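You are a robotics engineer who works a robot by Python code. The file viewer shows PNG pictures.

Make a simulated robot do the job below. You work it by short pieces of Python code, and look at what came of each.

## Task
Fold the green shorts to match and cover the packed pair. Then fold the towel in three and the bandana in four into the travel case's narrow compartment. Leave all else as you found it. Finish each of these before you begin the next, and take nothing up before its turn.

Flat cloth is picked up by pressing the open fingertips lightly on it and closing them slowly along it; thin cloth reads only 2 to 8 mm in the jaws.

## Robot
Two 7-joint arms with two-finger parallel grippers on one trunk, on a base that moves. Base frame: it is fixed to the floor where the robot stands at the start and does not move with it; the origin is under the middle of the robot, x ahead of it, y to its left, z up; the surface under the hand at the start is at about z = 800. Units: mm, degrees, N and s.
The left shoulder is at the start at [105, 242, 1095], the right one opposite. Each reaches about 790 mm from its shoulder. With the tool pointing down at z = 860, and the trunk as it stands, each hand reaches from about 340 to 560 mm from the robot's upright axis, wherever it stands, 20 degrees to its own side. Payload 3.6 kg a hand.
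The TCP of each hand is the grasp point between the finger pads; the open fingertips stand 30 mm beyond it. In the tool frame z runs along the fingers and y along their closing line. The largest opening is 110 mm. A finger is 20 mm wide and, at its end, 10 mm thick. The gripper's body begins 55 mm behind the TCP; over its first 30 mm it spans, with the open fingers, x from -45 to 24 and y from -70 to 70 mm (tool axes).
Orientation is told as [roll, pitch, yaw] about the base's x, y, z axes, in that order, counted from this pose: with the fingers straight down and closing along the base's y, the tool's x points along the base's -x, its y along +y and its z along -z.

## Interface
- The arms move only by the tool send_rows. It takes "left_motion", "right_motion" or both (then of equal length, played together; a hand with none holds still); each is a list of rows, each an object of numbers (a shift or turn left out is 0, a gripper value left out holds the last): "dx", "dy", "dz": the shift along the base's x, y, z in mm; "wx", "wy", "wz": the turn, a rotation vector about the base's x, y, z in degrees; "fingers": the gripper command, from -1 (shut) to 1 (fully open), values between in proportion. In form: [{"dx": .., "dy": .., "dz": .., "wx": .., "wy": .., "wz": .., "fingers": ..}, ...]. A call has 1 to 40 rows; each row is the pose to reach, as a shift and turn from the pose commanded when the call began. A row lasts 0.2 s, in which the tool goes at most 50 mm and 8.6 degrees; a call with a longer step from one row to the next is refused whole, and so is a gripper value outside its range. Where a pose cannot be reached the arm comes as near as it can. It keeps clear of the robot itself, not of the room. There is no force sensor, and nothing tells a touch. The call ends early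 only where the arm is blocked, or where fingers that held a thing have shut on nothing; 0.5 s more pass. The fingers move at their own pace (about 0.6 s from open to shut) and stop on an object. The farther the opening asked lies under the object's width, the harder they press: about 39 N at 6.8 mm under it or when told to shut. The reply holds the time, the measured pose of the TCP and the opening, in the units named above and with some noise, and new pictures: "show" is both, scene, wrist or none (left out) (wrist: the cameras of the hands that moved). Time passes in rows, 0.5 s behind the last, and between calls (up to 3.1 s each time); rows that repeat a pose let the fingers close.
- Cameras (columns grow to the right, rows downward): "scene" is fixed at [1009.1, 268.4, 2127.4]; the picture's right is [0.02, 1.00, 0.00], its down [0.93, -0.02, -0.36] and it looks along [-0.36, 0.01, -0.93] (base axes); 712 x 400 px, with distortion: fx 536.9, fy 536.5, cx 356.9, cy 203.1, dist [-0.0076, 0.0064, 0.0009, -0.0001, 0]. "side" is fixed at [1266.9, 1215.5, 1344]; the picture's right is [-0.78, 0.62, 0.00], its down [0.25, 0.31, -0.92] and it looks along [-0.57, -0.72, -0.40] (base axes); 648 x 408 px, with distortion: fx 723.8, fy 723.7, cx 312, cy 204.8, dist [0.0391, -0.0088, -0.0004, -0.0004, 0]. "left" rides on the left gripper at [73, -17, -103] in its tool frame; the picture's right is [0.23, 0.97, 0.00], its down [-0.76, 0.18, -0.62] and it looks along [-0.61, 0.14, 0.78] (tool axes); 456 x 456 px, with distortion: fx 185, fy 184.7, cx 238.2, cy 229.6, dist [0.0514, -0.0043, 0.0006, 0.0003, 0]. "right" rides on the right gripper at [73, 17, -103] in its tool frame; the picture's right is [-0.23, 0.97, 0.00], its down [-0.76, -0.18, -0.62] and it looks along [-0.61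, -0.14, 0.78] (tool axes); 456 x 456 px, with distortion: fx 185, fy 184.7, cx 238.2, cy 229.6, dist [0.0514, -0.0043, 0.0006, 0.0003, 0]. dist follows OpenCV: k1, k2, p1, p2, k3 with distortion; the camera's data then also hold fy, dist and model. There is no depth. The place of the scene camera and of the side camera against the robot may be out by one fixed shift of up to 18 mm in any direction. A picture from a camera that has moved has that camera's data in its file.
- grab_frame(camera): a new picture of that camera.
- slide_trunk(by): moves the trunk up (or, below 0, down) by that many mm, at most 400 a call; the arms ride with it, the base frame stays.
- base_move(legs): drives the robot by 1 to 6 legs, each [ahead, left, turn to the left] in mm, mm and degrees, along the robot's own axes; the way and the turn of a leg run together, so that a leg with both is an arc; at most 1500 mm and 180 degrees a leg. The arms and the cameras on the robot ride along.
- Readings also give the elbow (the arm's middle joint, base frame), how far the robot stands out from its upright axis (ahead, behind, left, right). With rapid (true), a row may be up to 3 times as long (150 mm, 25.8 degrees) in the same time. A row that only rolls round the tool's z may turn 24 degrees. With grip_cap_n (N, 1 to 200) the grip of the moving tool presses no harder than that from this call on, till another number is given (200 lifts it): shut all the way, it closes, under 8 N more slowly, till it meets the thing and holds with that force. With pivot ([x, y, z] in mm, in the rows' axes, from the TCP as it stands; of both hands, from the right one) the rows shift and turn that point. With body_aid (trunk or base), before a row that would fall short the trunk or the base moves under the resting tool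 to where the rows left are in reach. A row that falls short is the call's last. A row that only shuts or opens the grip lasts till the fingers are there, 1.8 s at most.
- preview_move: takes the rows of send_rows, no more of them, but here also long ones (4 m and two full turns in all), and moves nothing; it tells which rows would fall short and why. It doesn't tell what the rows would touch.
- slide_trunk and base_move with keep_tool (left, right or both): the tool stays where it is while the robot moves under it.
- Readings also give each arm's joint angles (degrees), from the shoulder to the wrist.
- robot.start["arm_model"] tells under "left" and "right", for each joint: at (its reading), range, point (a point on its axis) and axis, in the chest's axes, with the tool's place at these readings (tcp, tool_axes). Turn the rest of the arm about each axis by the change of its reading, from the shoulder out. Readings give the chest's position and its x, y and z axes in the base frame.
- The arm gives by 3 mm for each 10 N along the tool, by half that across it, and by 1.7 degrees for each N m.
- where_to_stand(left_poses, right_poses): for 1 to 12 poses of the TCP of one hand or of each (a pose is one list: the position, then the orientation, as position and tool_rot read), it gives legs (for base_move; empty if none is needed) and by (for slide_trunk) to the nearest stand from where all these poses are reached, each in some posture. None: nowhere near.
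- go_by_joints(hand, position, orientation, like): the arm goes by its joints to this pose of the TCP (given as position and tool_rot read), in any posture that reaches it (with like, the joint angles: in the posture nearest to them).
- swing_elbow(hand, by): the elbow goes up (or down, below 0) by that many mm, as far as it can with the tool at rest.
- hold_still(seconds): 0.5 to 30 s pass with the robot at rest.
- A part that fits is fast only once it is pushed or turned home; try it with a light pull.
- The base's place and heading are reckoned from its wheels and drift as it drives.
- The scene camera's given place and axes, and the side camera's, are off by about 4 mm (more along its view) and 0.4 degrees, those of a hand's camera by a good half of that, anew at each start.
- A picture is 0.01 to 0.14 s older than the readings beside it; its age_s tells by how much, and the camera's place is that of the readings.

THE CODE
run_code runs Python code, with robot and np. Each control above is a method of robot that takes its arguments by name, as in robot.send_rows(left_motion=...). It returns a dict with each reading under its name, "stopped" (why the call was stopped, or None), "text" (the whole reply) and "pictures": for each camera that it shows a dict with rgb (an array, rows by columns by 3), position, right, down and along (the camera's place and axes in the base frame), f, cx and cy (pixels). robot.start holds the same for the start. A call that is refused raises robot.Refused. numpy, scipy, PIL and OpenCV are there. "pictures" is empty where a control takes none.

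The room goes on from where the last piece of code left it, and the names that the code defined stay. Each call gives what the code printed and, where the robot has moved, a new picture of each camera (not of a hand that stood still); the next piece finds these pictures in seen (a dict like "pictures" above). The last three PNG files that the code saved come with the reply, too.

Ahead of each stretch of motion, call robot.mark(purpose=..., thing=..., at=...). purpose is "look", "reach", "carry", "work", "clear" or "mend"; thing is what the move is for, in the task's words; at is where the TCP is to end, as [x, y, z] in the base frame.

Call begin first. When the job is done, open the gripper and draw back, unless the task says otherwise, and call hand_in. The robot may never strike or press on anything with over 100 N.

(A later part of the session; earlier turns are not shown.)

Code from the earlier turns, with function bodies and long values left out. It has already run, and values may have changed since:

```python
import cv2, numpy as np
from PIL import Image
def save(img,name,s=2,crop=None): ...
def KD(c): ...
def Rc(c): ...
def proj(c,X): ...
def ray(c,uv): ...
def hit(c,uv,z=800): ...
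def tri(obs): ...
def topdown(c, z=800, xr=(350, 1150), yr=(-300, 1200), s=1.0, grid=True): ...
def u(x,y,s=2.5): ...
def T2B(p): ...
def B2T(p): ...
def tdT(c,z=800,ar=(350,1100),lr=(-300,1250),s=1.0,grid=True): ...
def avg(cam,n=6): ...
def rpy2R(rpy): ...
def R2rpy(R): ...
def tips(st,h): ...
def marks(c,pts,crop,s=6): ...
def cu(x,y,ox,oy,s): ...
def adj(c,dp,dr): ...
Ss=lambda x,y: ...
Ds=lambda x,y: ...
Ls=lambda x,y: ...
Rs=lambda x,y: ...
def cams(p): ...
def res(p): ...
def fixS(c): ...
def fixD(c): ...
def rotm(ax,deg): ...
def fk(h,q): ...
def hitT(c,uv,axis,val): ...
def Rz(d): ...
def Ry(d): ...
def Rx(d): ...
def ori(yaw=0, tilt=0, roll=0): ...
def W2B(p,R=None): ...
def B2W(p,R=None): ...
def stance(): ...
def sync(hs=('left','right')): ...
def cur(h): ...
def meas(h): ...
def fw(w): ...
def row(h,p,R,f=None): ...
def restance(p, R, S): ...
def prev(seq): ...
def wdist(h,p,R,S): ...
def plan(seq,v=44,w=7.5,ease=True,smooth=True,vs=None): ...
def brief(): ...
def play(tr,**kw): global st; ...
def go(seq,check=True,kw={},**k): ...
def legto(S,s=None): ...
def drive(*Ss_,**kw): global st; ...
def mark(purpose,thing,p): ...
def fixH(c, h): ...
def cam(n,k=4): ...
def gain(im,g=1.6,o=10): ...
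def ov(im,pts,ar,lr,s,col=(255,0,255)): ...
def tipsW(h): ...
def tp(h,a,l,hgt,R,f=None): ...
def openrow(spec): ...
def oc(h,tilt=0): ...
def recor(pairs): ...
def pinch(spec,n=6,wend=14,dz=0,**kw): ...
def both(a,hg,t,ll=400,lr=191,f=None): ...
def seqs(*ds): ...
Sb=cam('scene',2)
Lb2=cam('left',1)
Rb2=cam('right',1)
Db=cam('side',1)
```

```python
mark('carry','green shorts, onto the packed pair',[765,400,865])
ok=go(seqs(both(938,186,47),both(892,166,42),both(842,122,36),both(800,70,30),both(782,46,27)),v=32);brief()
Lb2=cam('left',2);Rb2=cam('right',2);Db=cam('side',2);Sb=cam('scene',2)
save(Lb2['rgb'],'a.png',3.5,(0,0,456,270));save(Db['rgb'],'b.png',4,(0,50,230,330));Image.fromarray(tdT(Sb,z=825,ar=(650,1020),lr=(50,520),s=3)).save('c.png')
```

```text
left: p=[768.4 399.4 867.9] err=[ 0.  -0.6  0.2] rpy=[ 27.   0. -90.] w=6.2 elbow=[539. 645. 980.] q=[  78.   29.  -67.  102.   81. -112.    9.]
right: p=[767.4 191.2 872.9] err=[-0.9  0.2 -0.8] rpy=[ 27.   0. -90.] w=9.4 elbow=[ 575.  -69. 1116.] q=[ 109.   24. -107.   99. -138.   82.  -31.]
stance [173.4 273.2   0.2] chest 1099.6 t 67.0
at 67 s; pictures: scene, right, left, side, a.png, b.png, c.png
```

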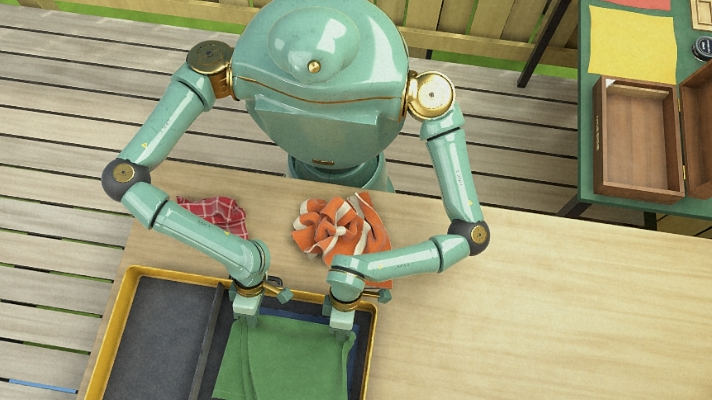

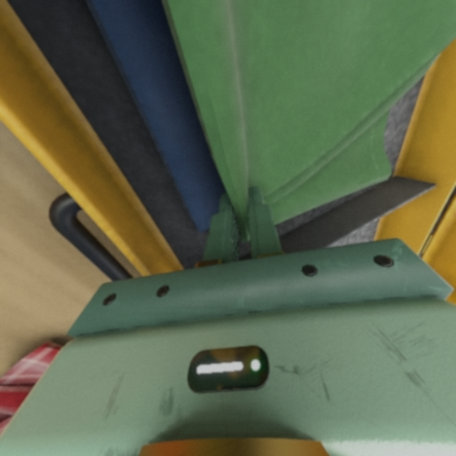

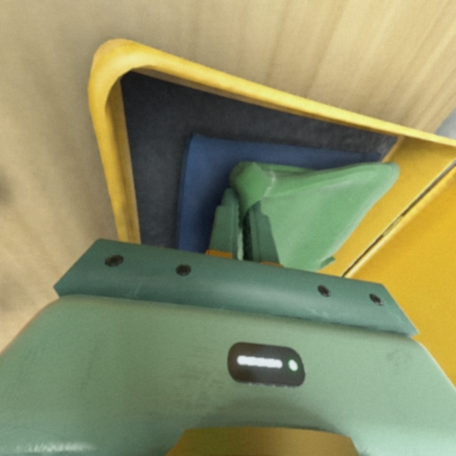

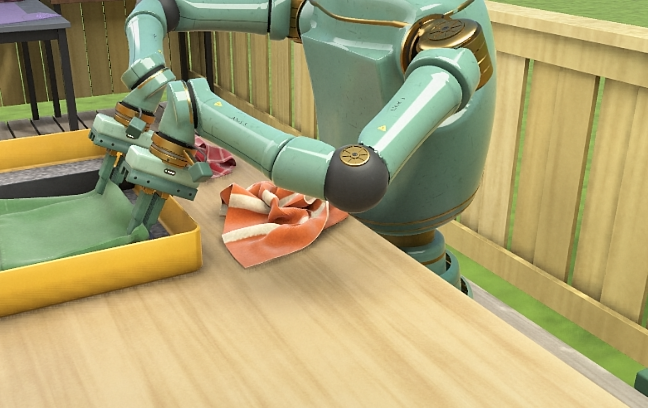

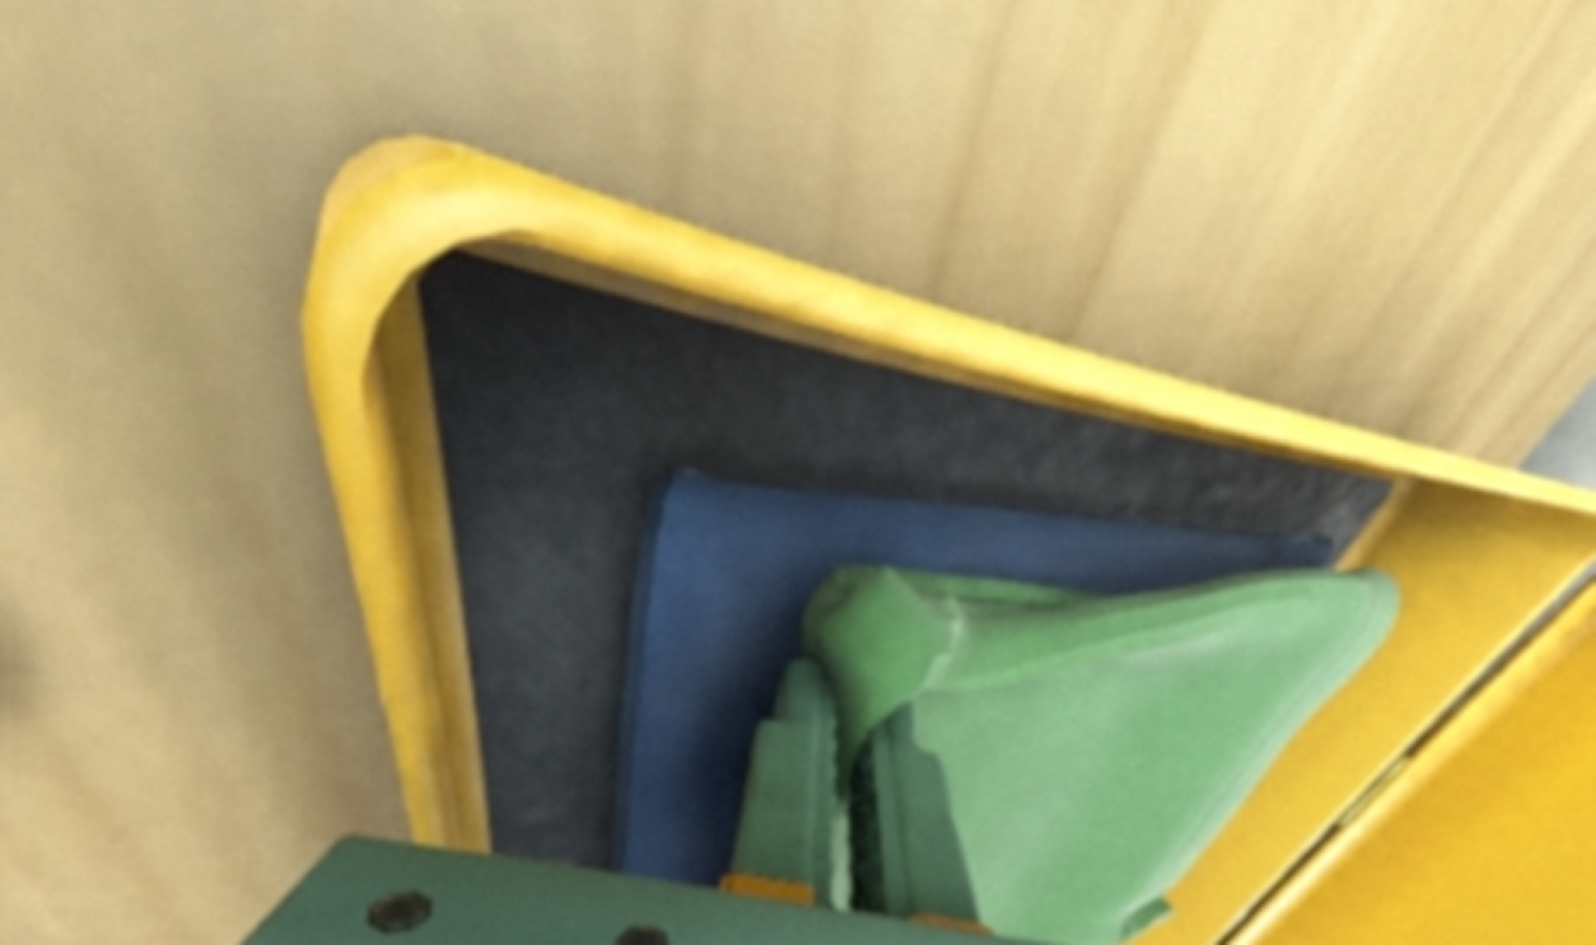

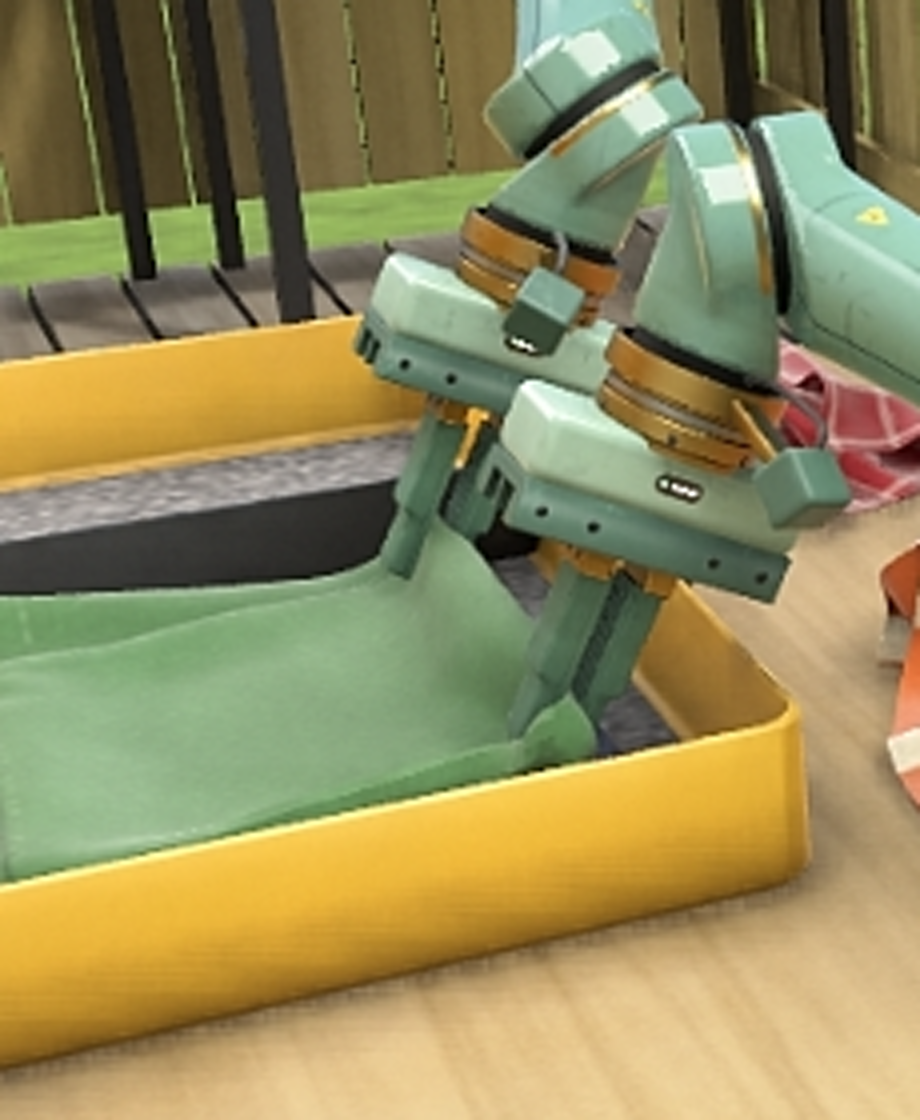

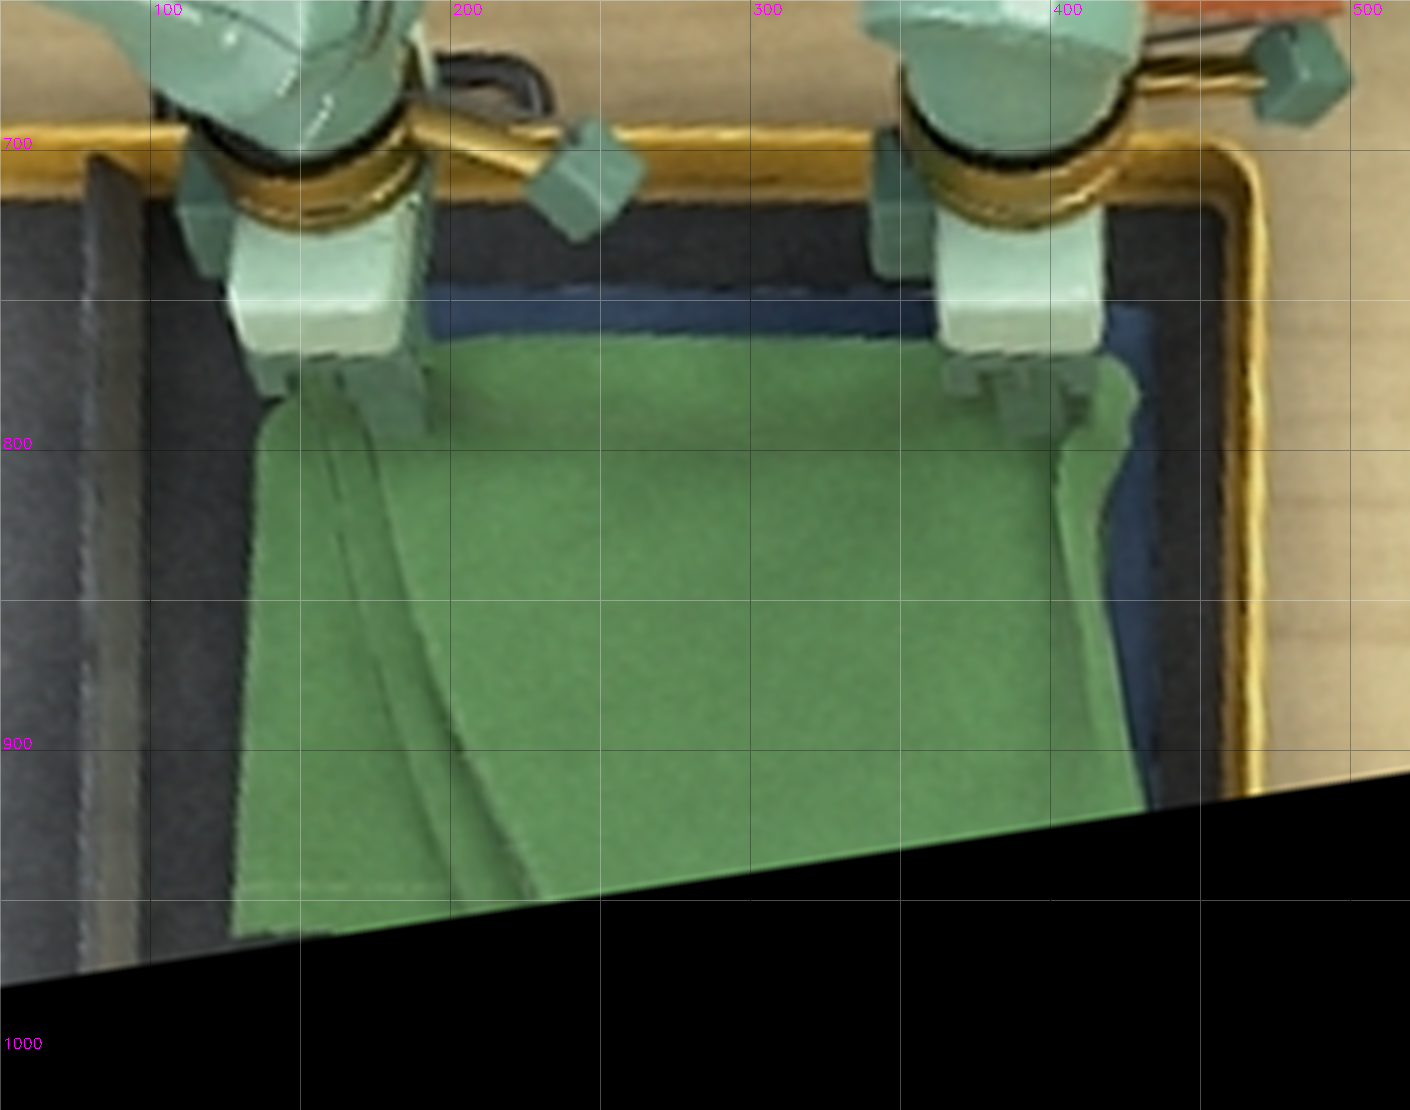

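```python
ok=go(seqs(both(767,34,22,408,199)),v=14)
mark('clear','green shorts',[720,408,960])
openrow({'left':(32,[0,0,1]),'right':(32,[0,0,1])})
ok=go(seqs(both(750,80,16,408,199,fw(36)),both(735,170,5,408,199,fw(44))),v=36);brief()
Lb2=cam('left',2);Rb2=cam('right',2);Db=cam('side',2);Sb=cam('scene',2)
save(Lb2['rgb'],'a.png',3.5,(0,0,456,270));save(Db['rgb'],'b.png',4,(0,50,230,330));Image.fromarray(tdT(Sb,z=825,ar=(650,1020),lr=(50,520),s=3)).save('c.png')
```

```text
left: p=[732.1 408.2 995.7] err=[-0.3  0.2  0.8] rpy=[  5.   0. -90.] w=42.7 elbow=[ 565.  641. 1103.] q=[ 104.   29.  -73.   92.  134. -132.   20.]
right: p=[ 731.4  198.9 1001.3] err=[-1.  -0.1  0.4] rpy=[  5.   0. -90.] w=42.9 elbow=[ 567.  -50. 1192.] q=[ 123.   20. -100.   87. -108.  104.  -57.]
stance [173.3 273.1   0.2] chest 1099.5 t 70.8
at 71 s; pictures: scene, right, left, side, a.png, b.png, c.png
```

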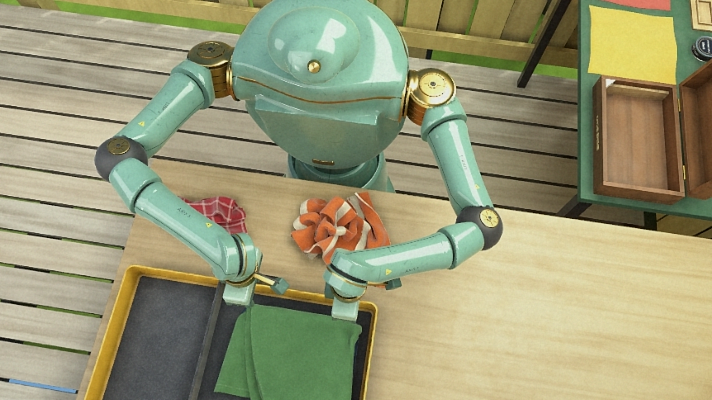

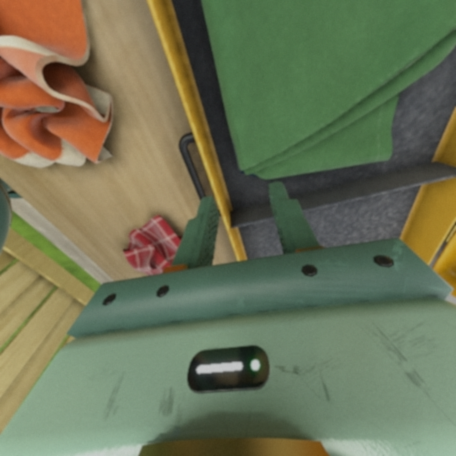

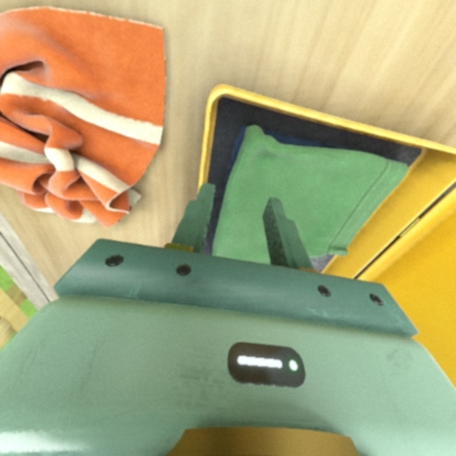

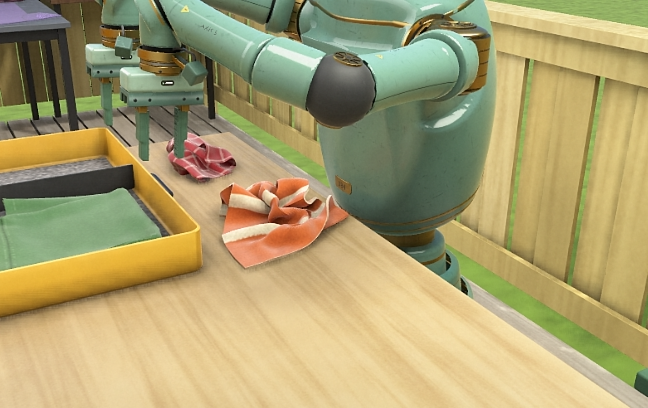

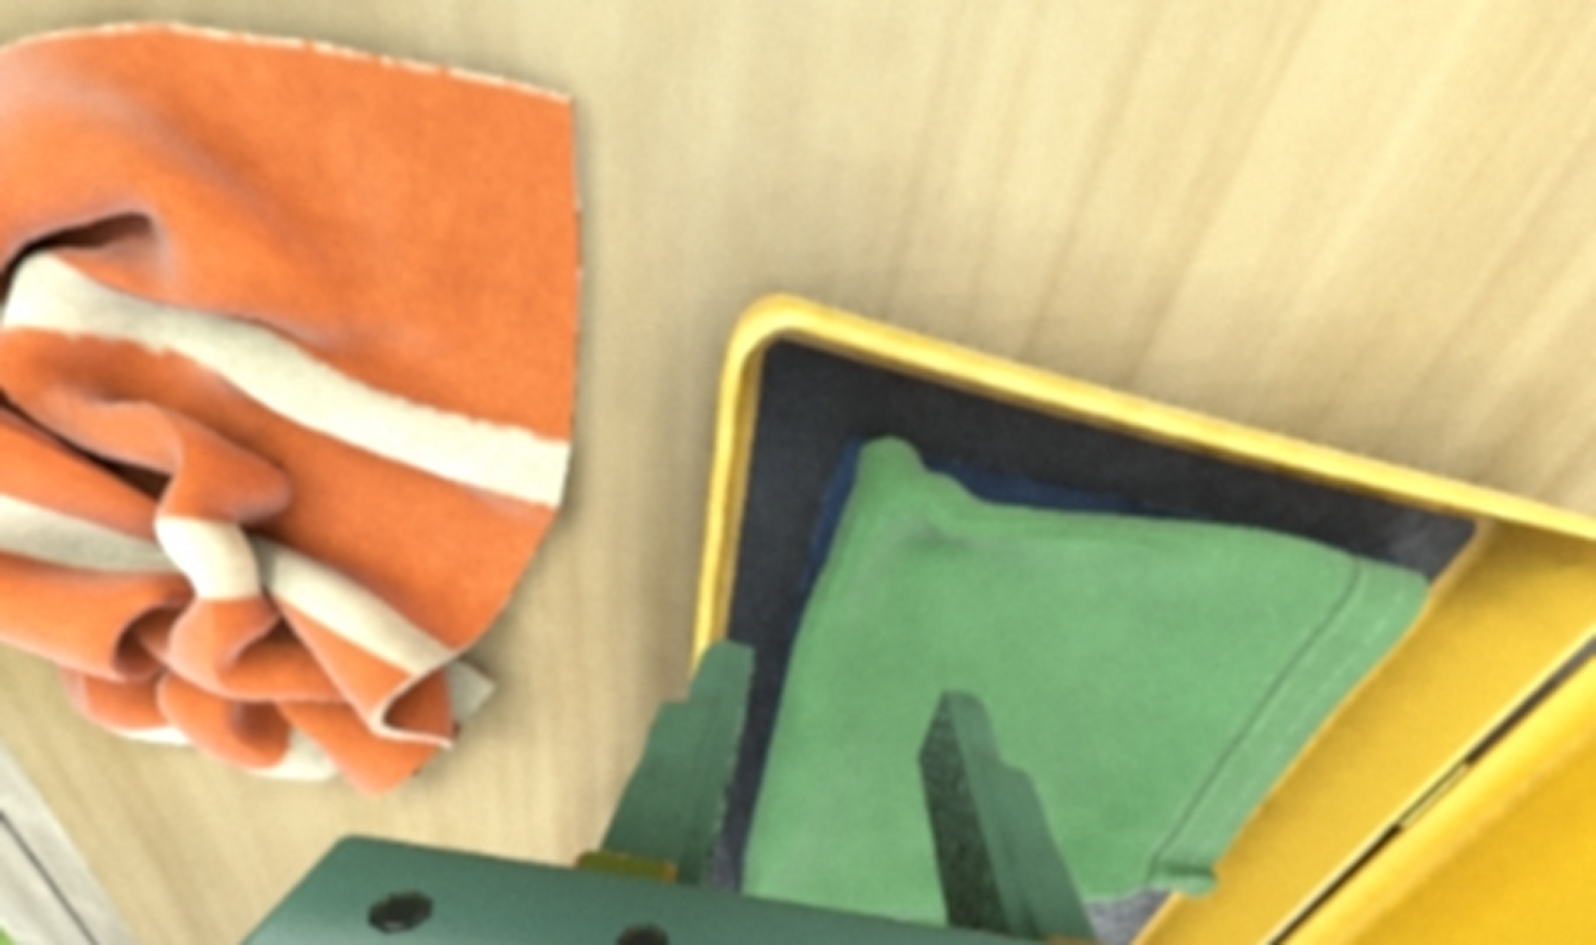

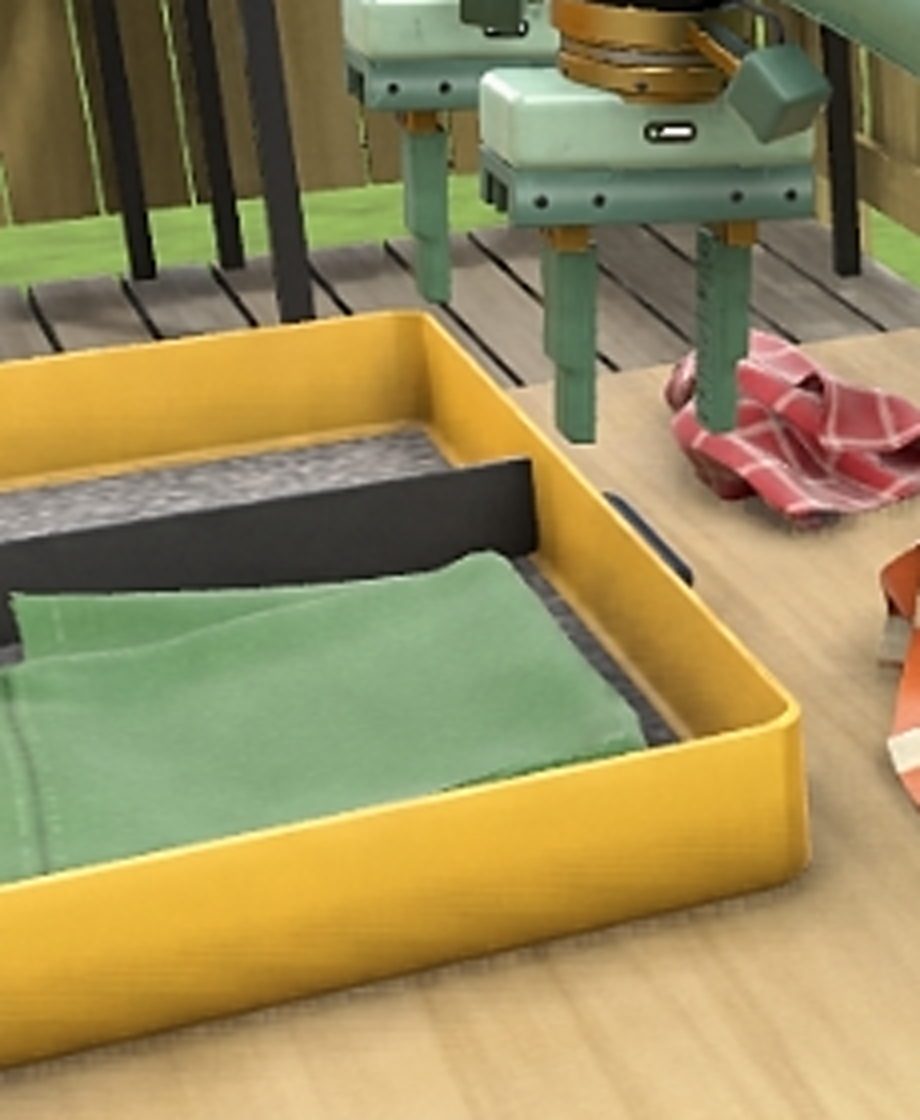

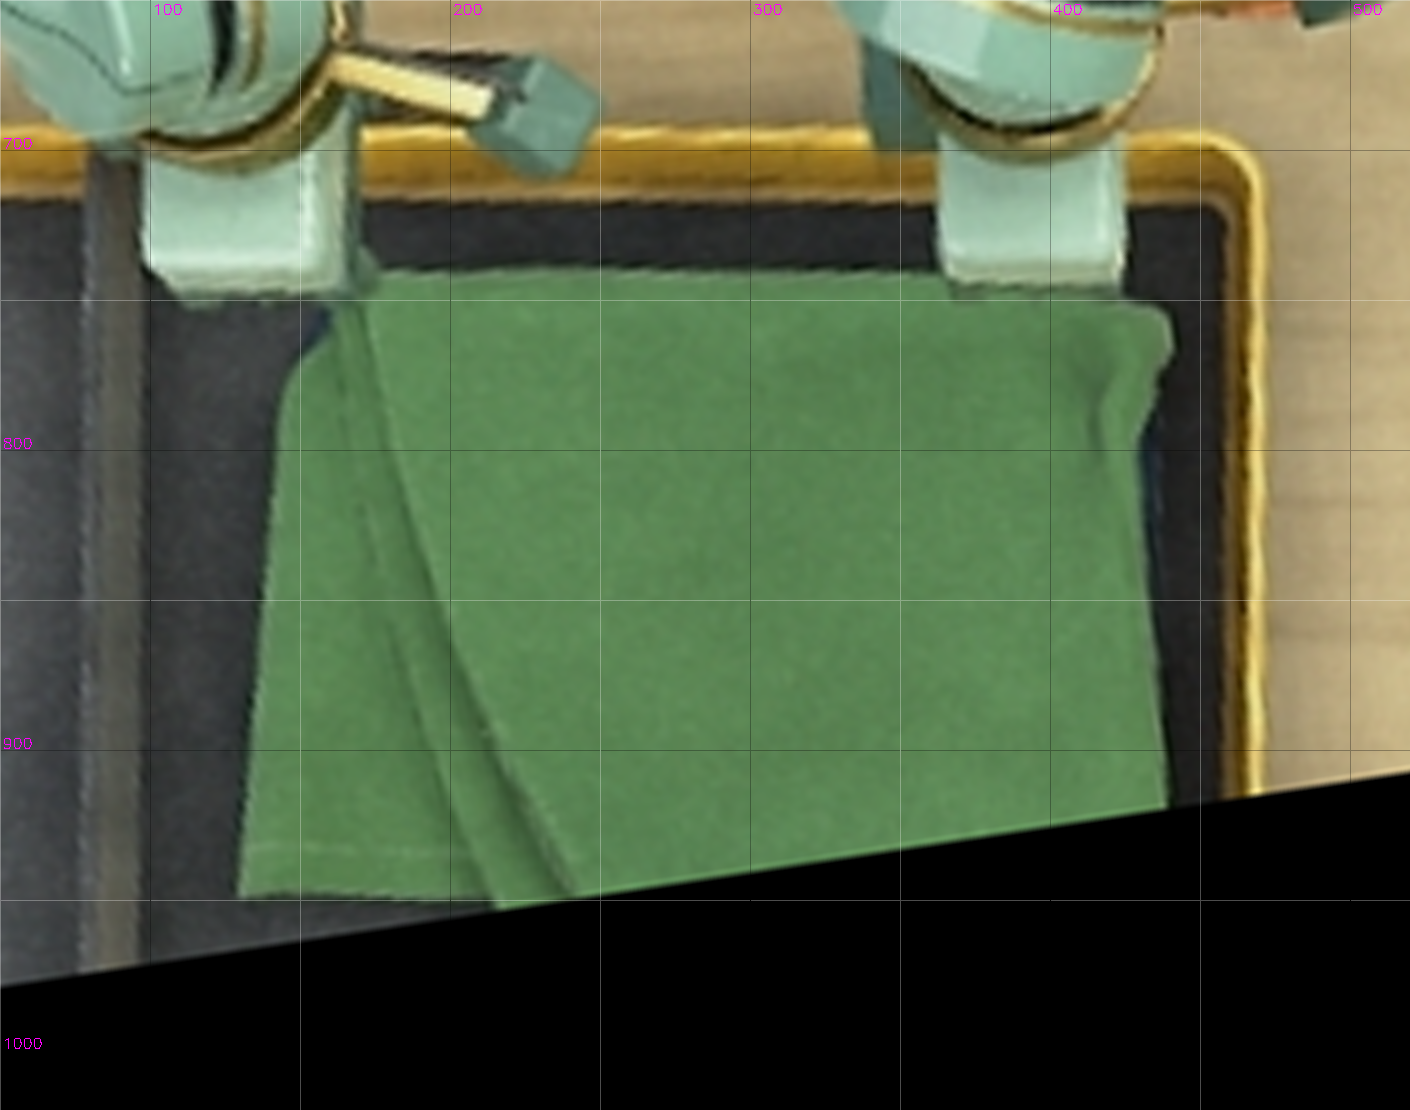

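```python
Lb2=cam('left',8);Rb2=cam('right',8);Sb=cam('scene',8);Db=cam('side',8)
Image.fromarray(np.hstack([tdT(Lb2,z=820,ar=(680,1100),lr=(80,500),s=2),gain(tdT(Rb2,z=826,ar=(680,1100),lr=(80,500),s=2),1.3)])).save('a.png')
Image.fromarray(np.hstack([cv2.resize(Sb['rgb'][180:300,280:400],None,fx=7,fy=7,interpolation=cv2.INTER_CUBIC),cv2.resize(Db['rgb'][165:285,210:360],None,fx=7,fy=7,interpolation=cv2.INTER_CUBIC)])).save('b.png')
Image.fromarray(np.hstack([cv2.resize(Lb2['rgb'][0:230,0:180],None,fx=5,fy=5,interpolation=cv2.INTER_CUBIC),cv2.resize(gain(Rb2['rgb'][0:230,0:180],1.3),None,fx=5,fy=5,interpolation=cv2.INTER_CUBIC)])).save('c.png')
Lt2,Rt2,St2,Dt2=Lb2,Rb2,Sb,Db
```

```text
at 71 s; pictures: a.png, b.png, c.png
```

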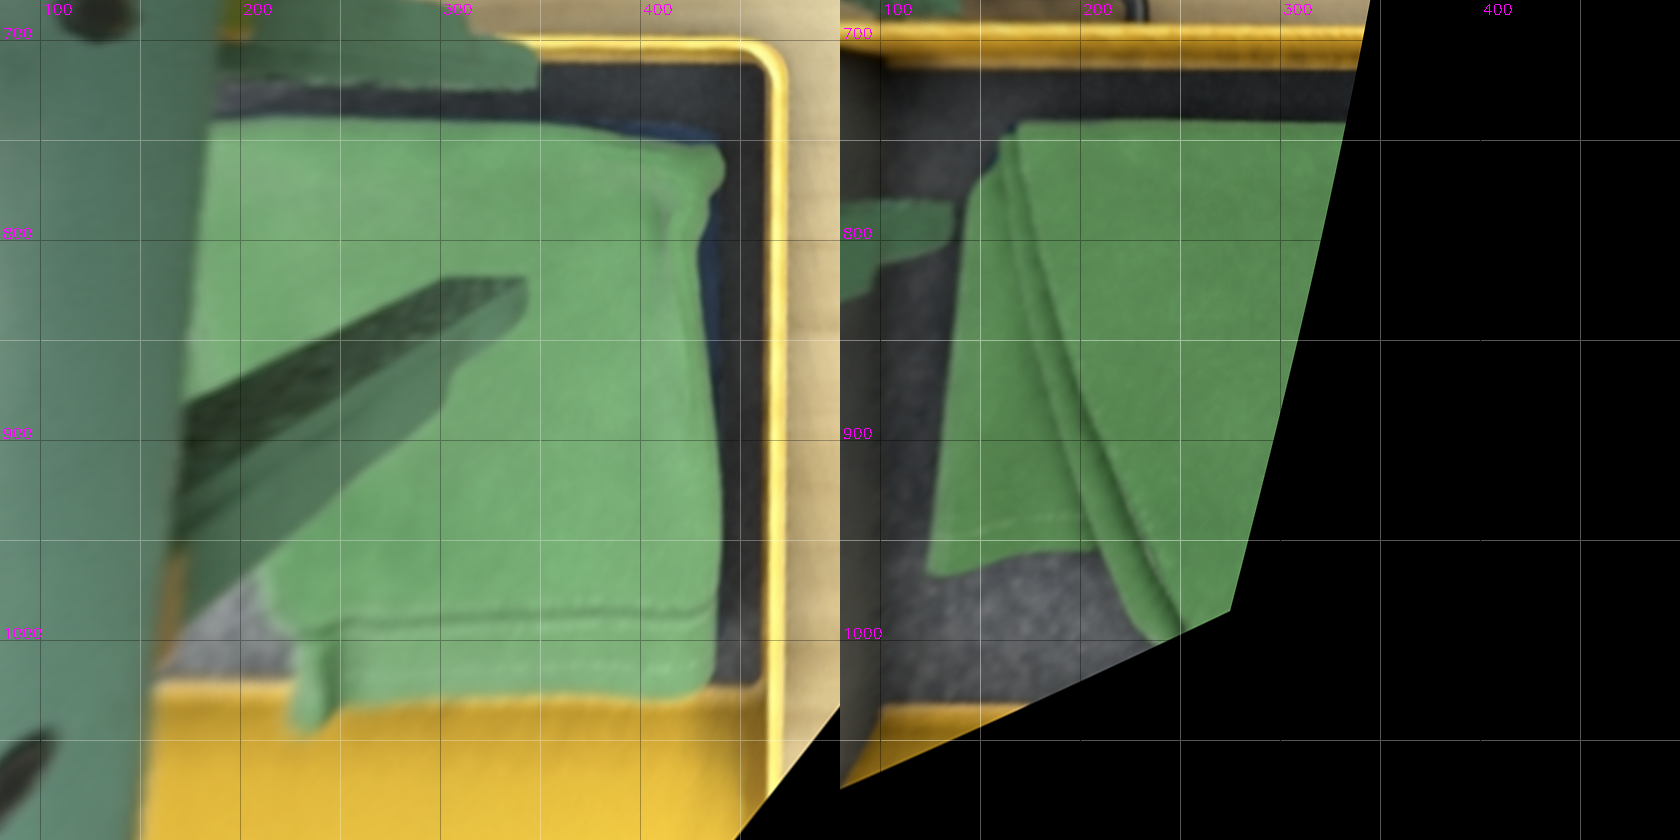

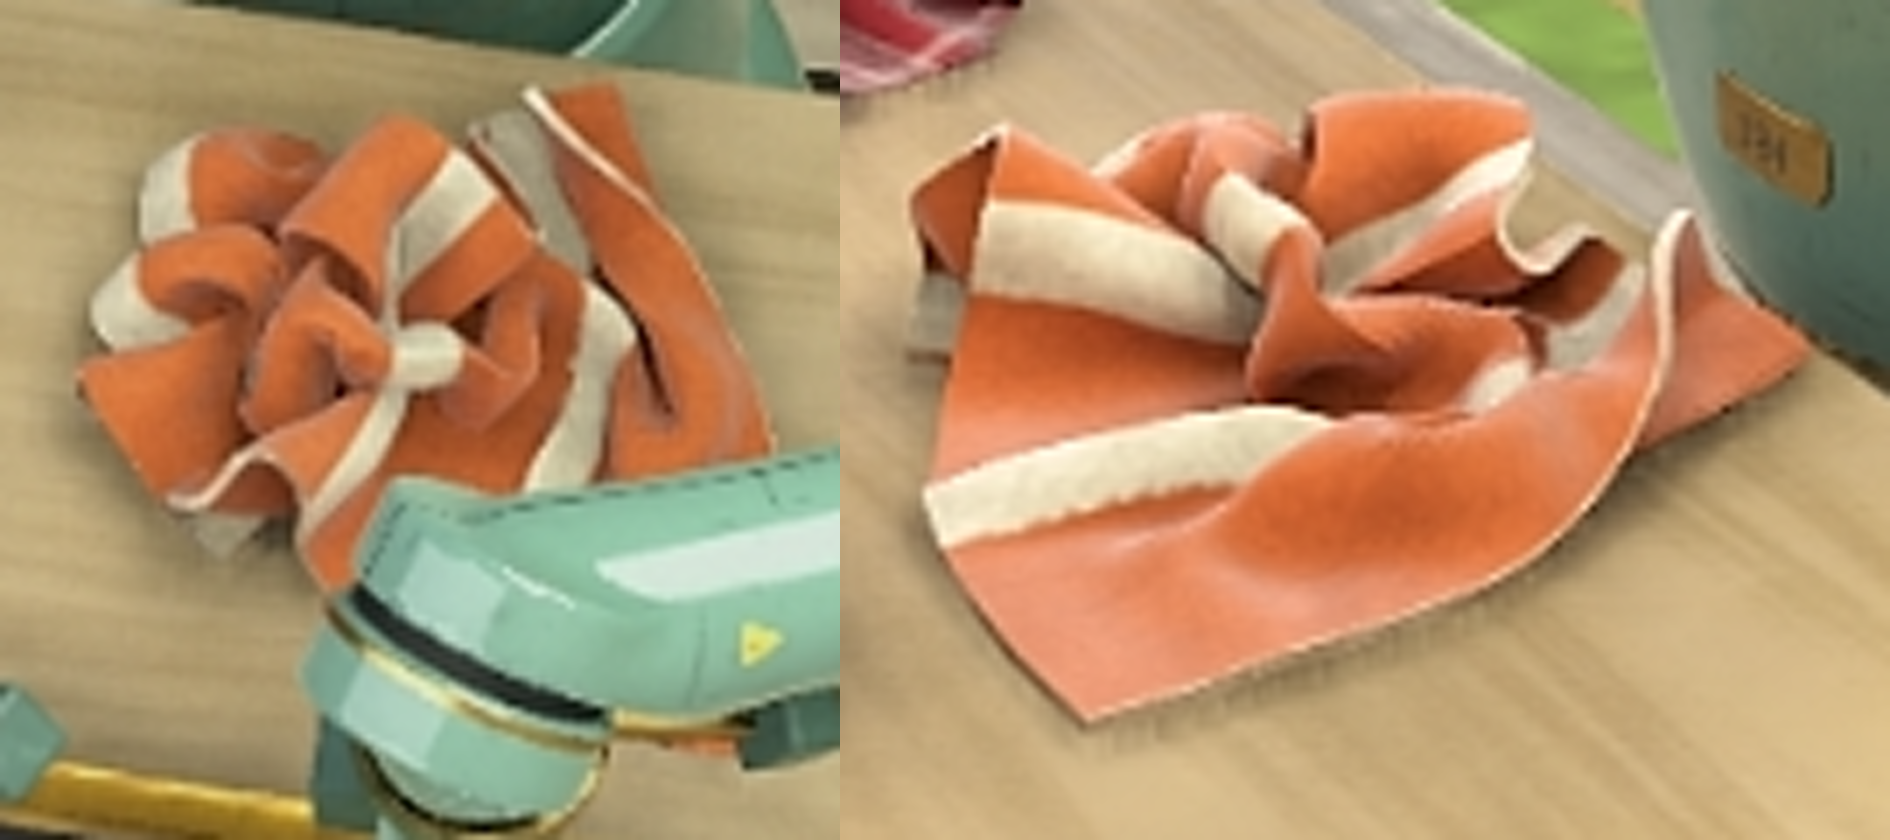

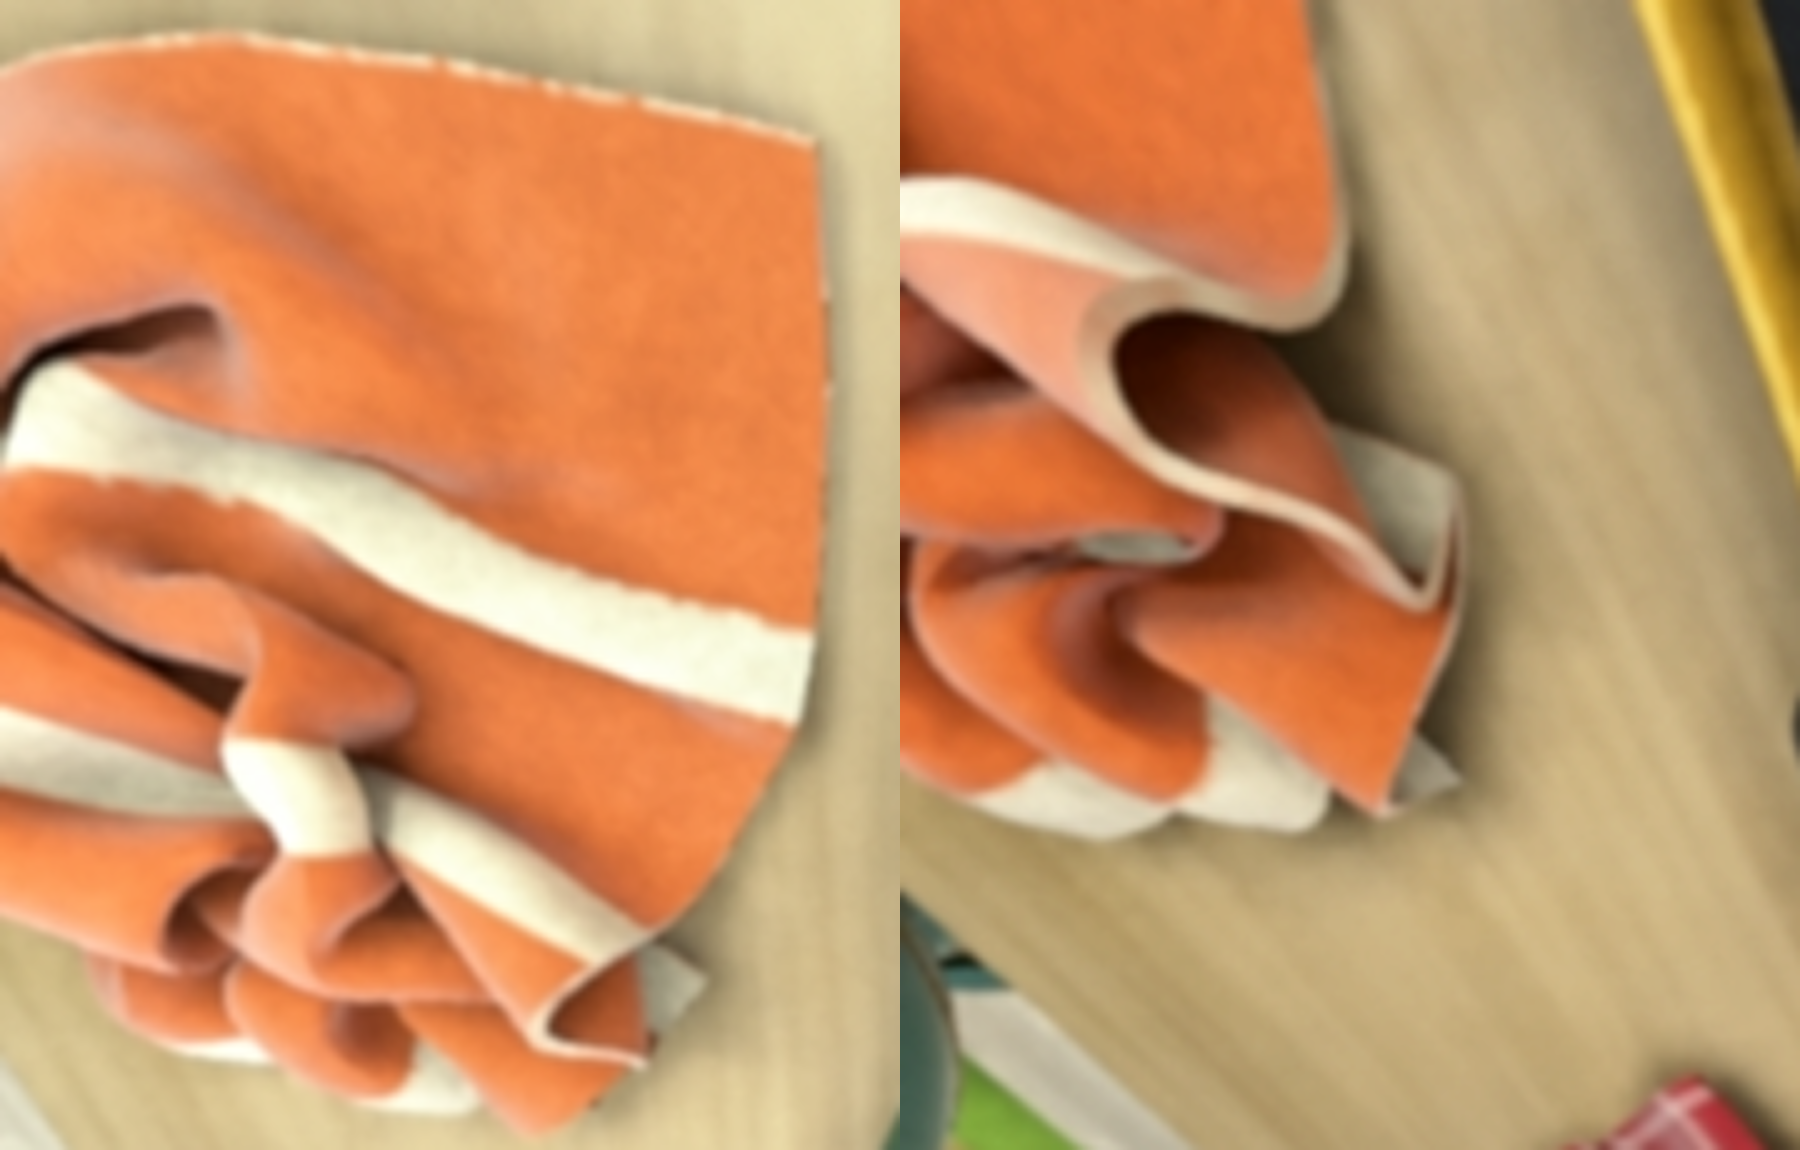

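```python
sp=lambda x,y:cu(x,y,280,180,7);dp=lambda x,y:cu(x-840,y,210,165,7)
def triW(obs):
    X,e=tri(obs);return B2T(X).round(1),e
print('Bpeak',triW([(St2,sp(528,92)),(Dt2,dp(1684,211))]))
print('fold pt',triW([(St2,sp(615,85)),(Dt2,dp(1812,350))]))
def matchcurve(c1,pts1,c2,poly2):
    poly2=np.array(poly2,float);t=np.linspace(0,len(poly2)-1,400);dense=np.stack([np.interp(t,np.arange(len(poly2)),poly2[:,i]) for i in range(2)],1)
    out=[]
    for p in pts1:
        best=min((tri([(c1,p),(c2,q)]) for q in dense[::2]),key=lambda r:r[1][0]);out.append((B2T(best[0]).round(),best[1][0]))
    return out
E1d=[dp(*p) for p in ((1684,211),(1665,245),(1662,290),(1665,340),(1650,400),(1615,465),(1560,530),(1490,583),(1300,650),(1090,722))]
for r in matchcurve(St2,[sp(*p) for p in ((545,112),(580,150),(630,190),(690,255),(735,335),(770,430))],Dt2,E1d): print(r)
print('A',triW([(Lt2,cu(817,143,0,0,5)),(Dt2,dp(1090,722))]),hitT(Lt2,[cu(817,143,0,0,5),cu(240,37,0,0,5),cu(828,380,0,0,5)],2,799).round())
print('loop',triW([(St2,sp(475,130)),(Dt2,dp(1590,237))]),triW([(St2,sp(455,150)),(Dt2,dp(1530,140))]))
Image.fromarray(np.hstack([cv2.resize(St2['rgb'][185:235,335:385],None,fx=16,fy=16,interpolation=cv2.INTER_CUBIC),cv2.resize(Dt2['rgb'][185:235,305:355],None,fx=16,fy=16,interpolation=cv2.INTER_CUBIC)])).save('b.png')
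```

```text
Bpeak (array([425.3, 373. , 836. ]), [0.7, 0.7])
fold pt (array([404.4, 403.1, 804. ]), [0.5, 0.5])
(array([432., 381., 837.]), 0.0)
(array([445., 395., 837.]), 0.0)
(array([457., 416., 836.]), 0.0)
(array([473., 441., 822.]), 0.0)
(array([498., 461., 813.]), 0.1)
(array([530., 479., 806.]), 0.1)
A (array([649.1, 500.6, 803.6]), [0.9, 0.9]) [[647. 501. 799.]
 [545. 486. 799.]
 [648. 464. 799.]]
loop (array([441.1, 354.8, 825.9]), [2.6, 2.6]) (array([459. , 351.6, 854.6]), [0.6, 0.6])
at 71 s; pictures: b.png
```

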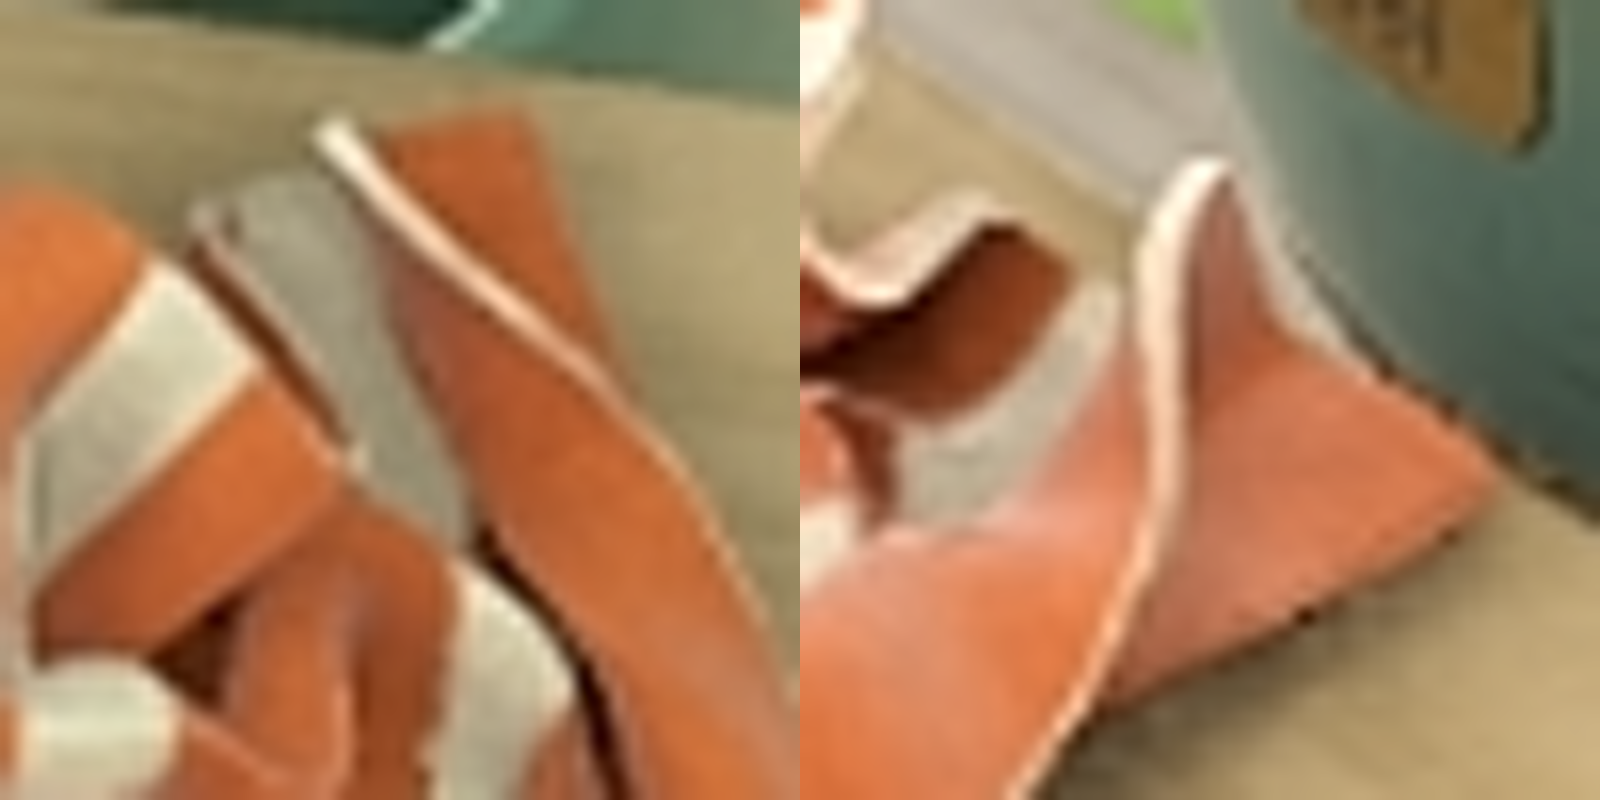

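```python
SE=(75,470,0)
RL=ori(-172);RR=ori(-132,0,-20)
seq={'left':[restance(p,R,SE) for p,R in ((np.array([630,485,900.]),RL),(np.array([630,485,826.]),RL),(np.array([560,600,1000.]),oc('left',10)),(np.array([560,600,1370.]),oc('left',60)))],
'right':[restance(p,R,SE) for p,R in ((np.array([445,375,900.]),RR),(np.array([436,383,842.]),RR),(np.array([560,350,1000.]),oc('left',10)),(np.array([560,350,1370.]),oc('left',60)))]}
print(prev(seq))
mark('reach','towel, corners of a short edge',[630,485,826])
drive(SE);brief()
Lb2=cam('left');Rb2=cam('right');Sb=cam('scene')
Image.fromarray(np.hstack([tdT(Lb2,z=798,ar=(350,800),lr=(300,750),s=2),tdT(Rb2,z=803,ar=(350,800),lr=(150,600),s=2)])).save('a.png')
```

```text
every row is in reach
left: p=[634.2 602.6 995.7] err=[0. 0. 0.] rpy=[  5.   0. -90.] w=42.7 elbow=[ 468.  836. 1103.] q=[ 104.   29.  -73.   92.  134. -131.   20.]
right: p=[ 634.1  393.7 1000.9] err=[0. 0. 0.] rpy=[  5.   0. -90.] w=42.9 elbow=[ 468.  145. 1192.] q=[ 123.   20. -100.   87. -108.  104.  -57.]
stance [ 77.  467.4  -0. ] chest 1099.9 t 73.0
at 73 s; pictures: scene, right, left, side, a.png
```

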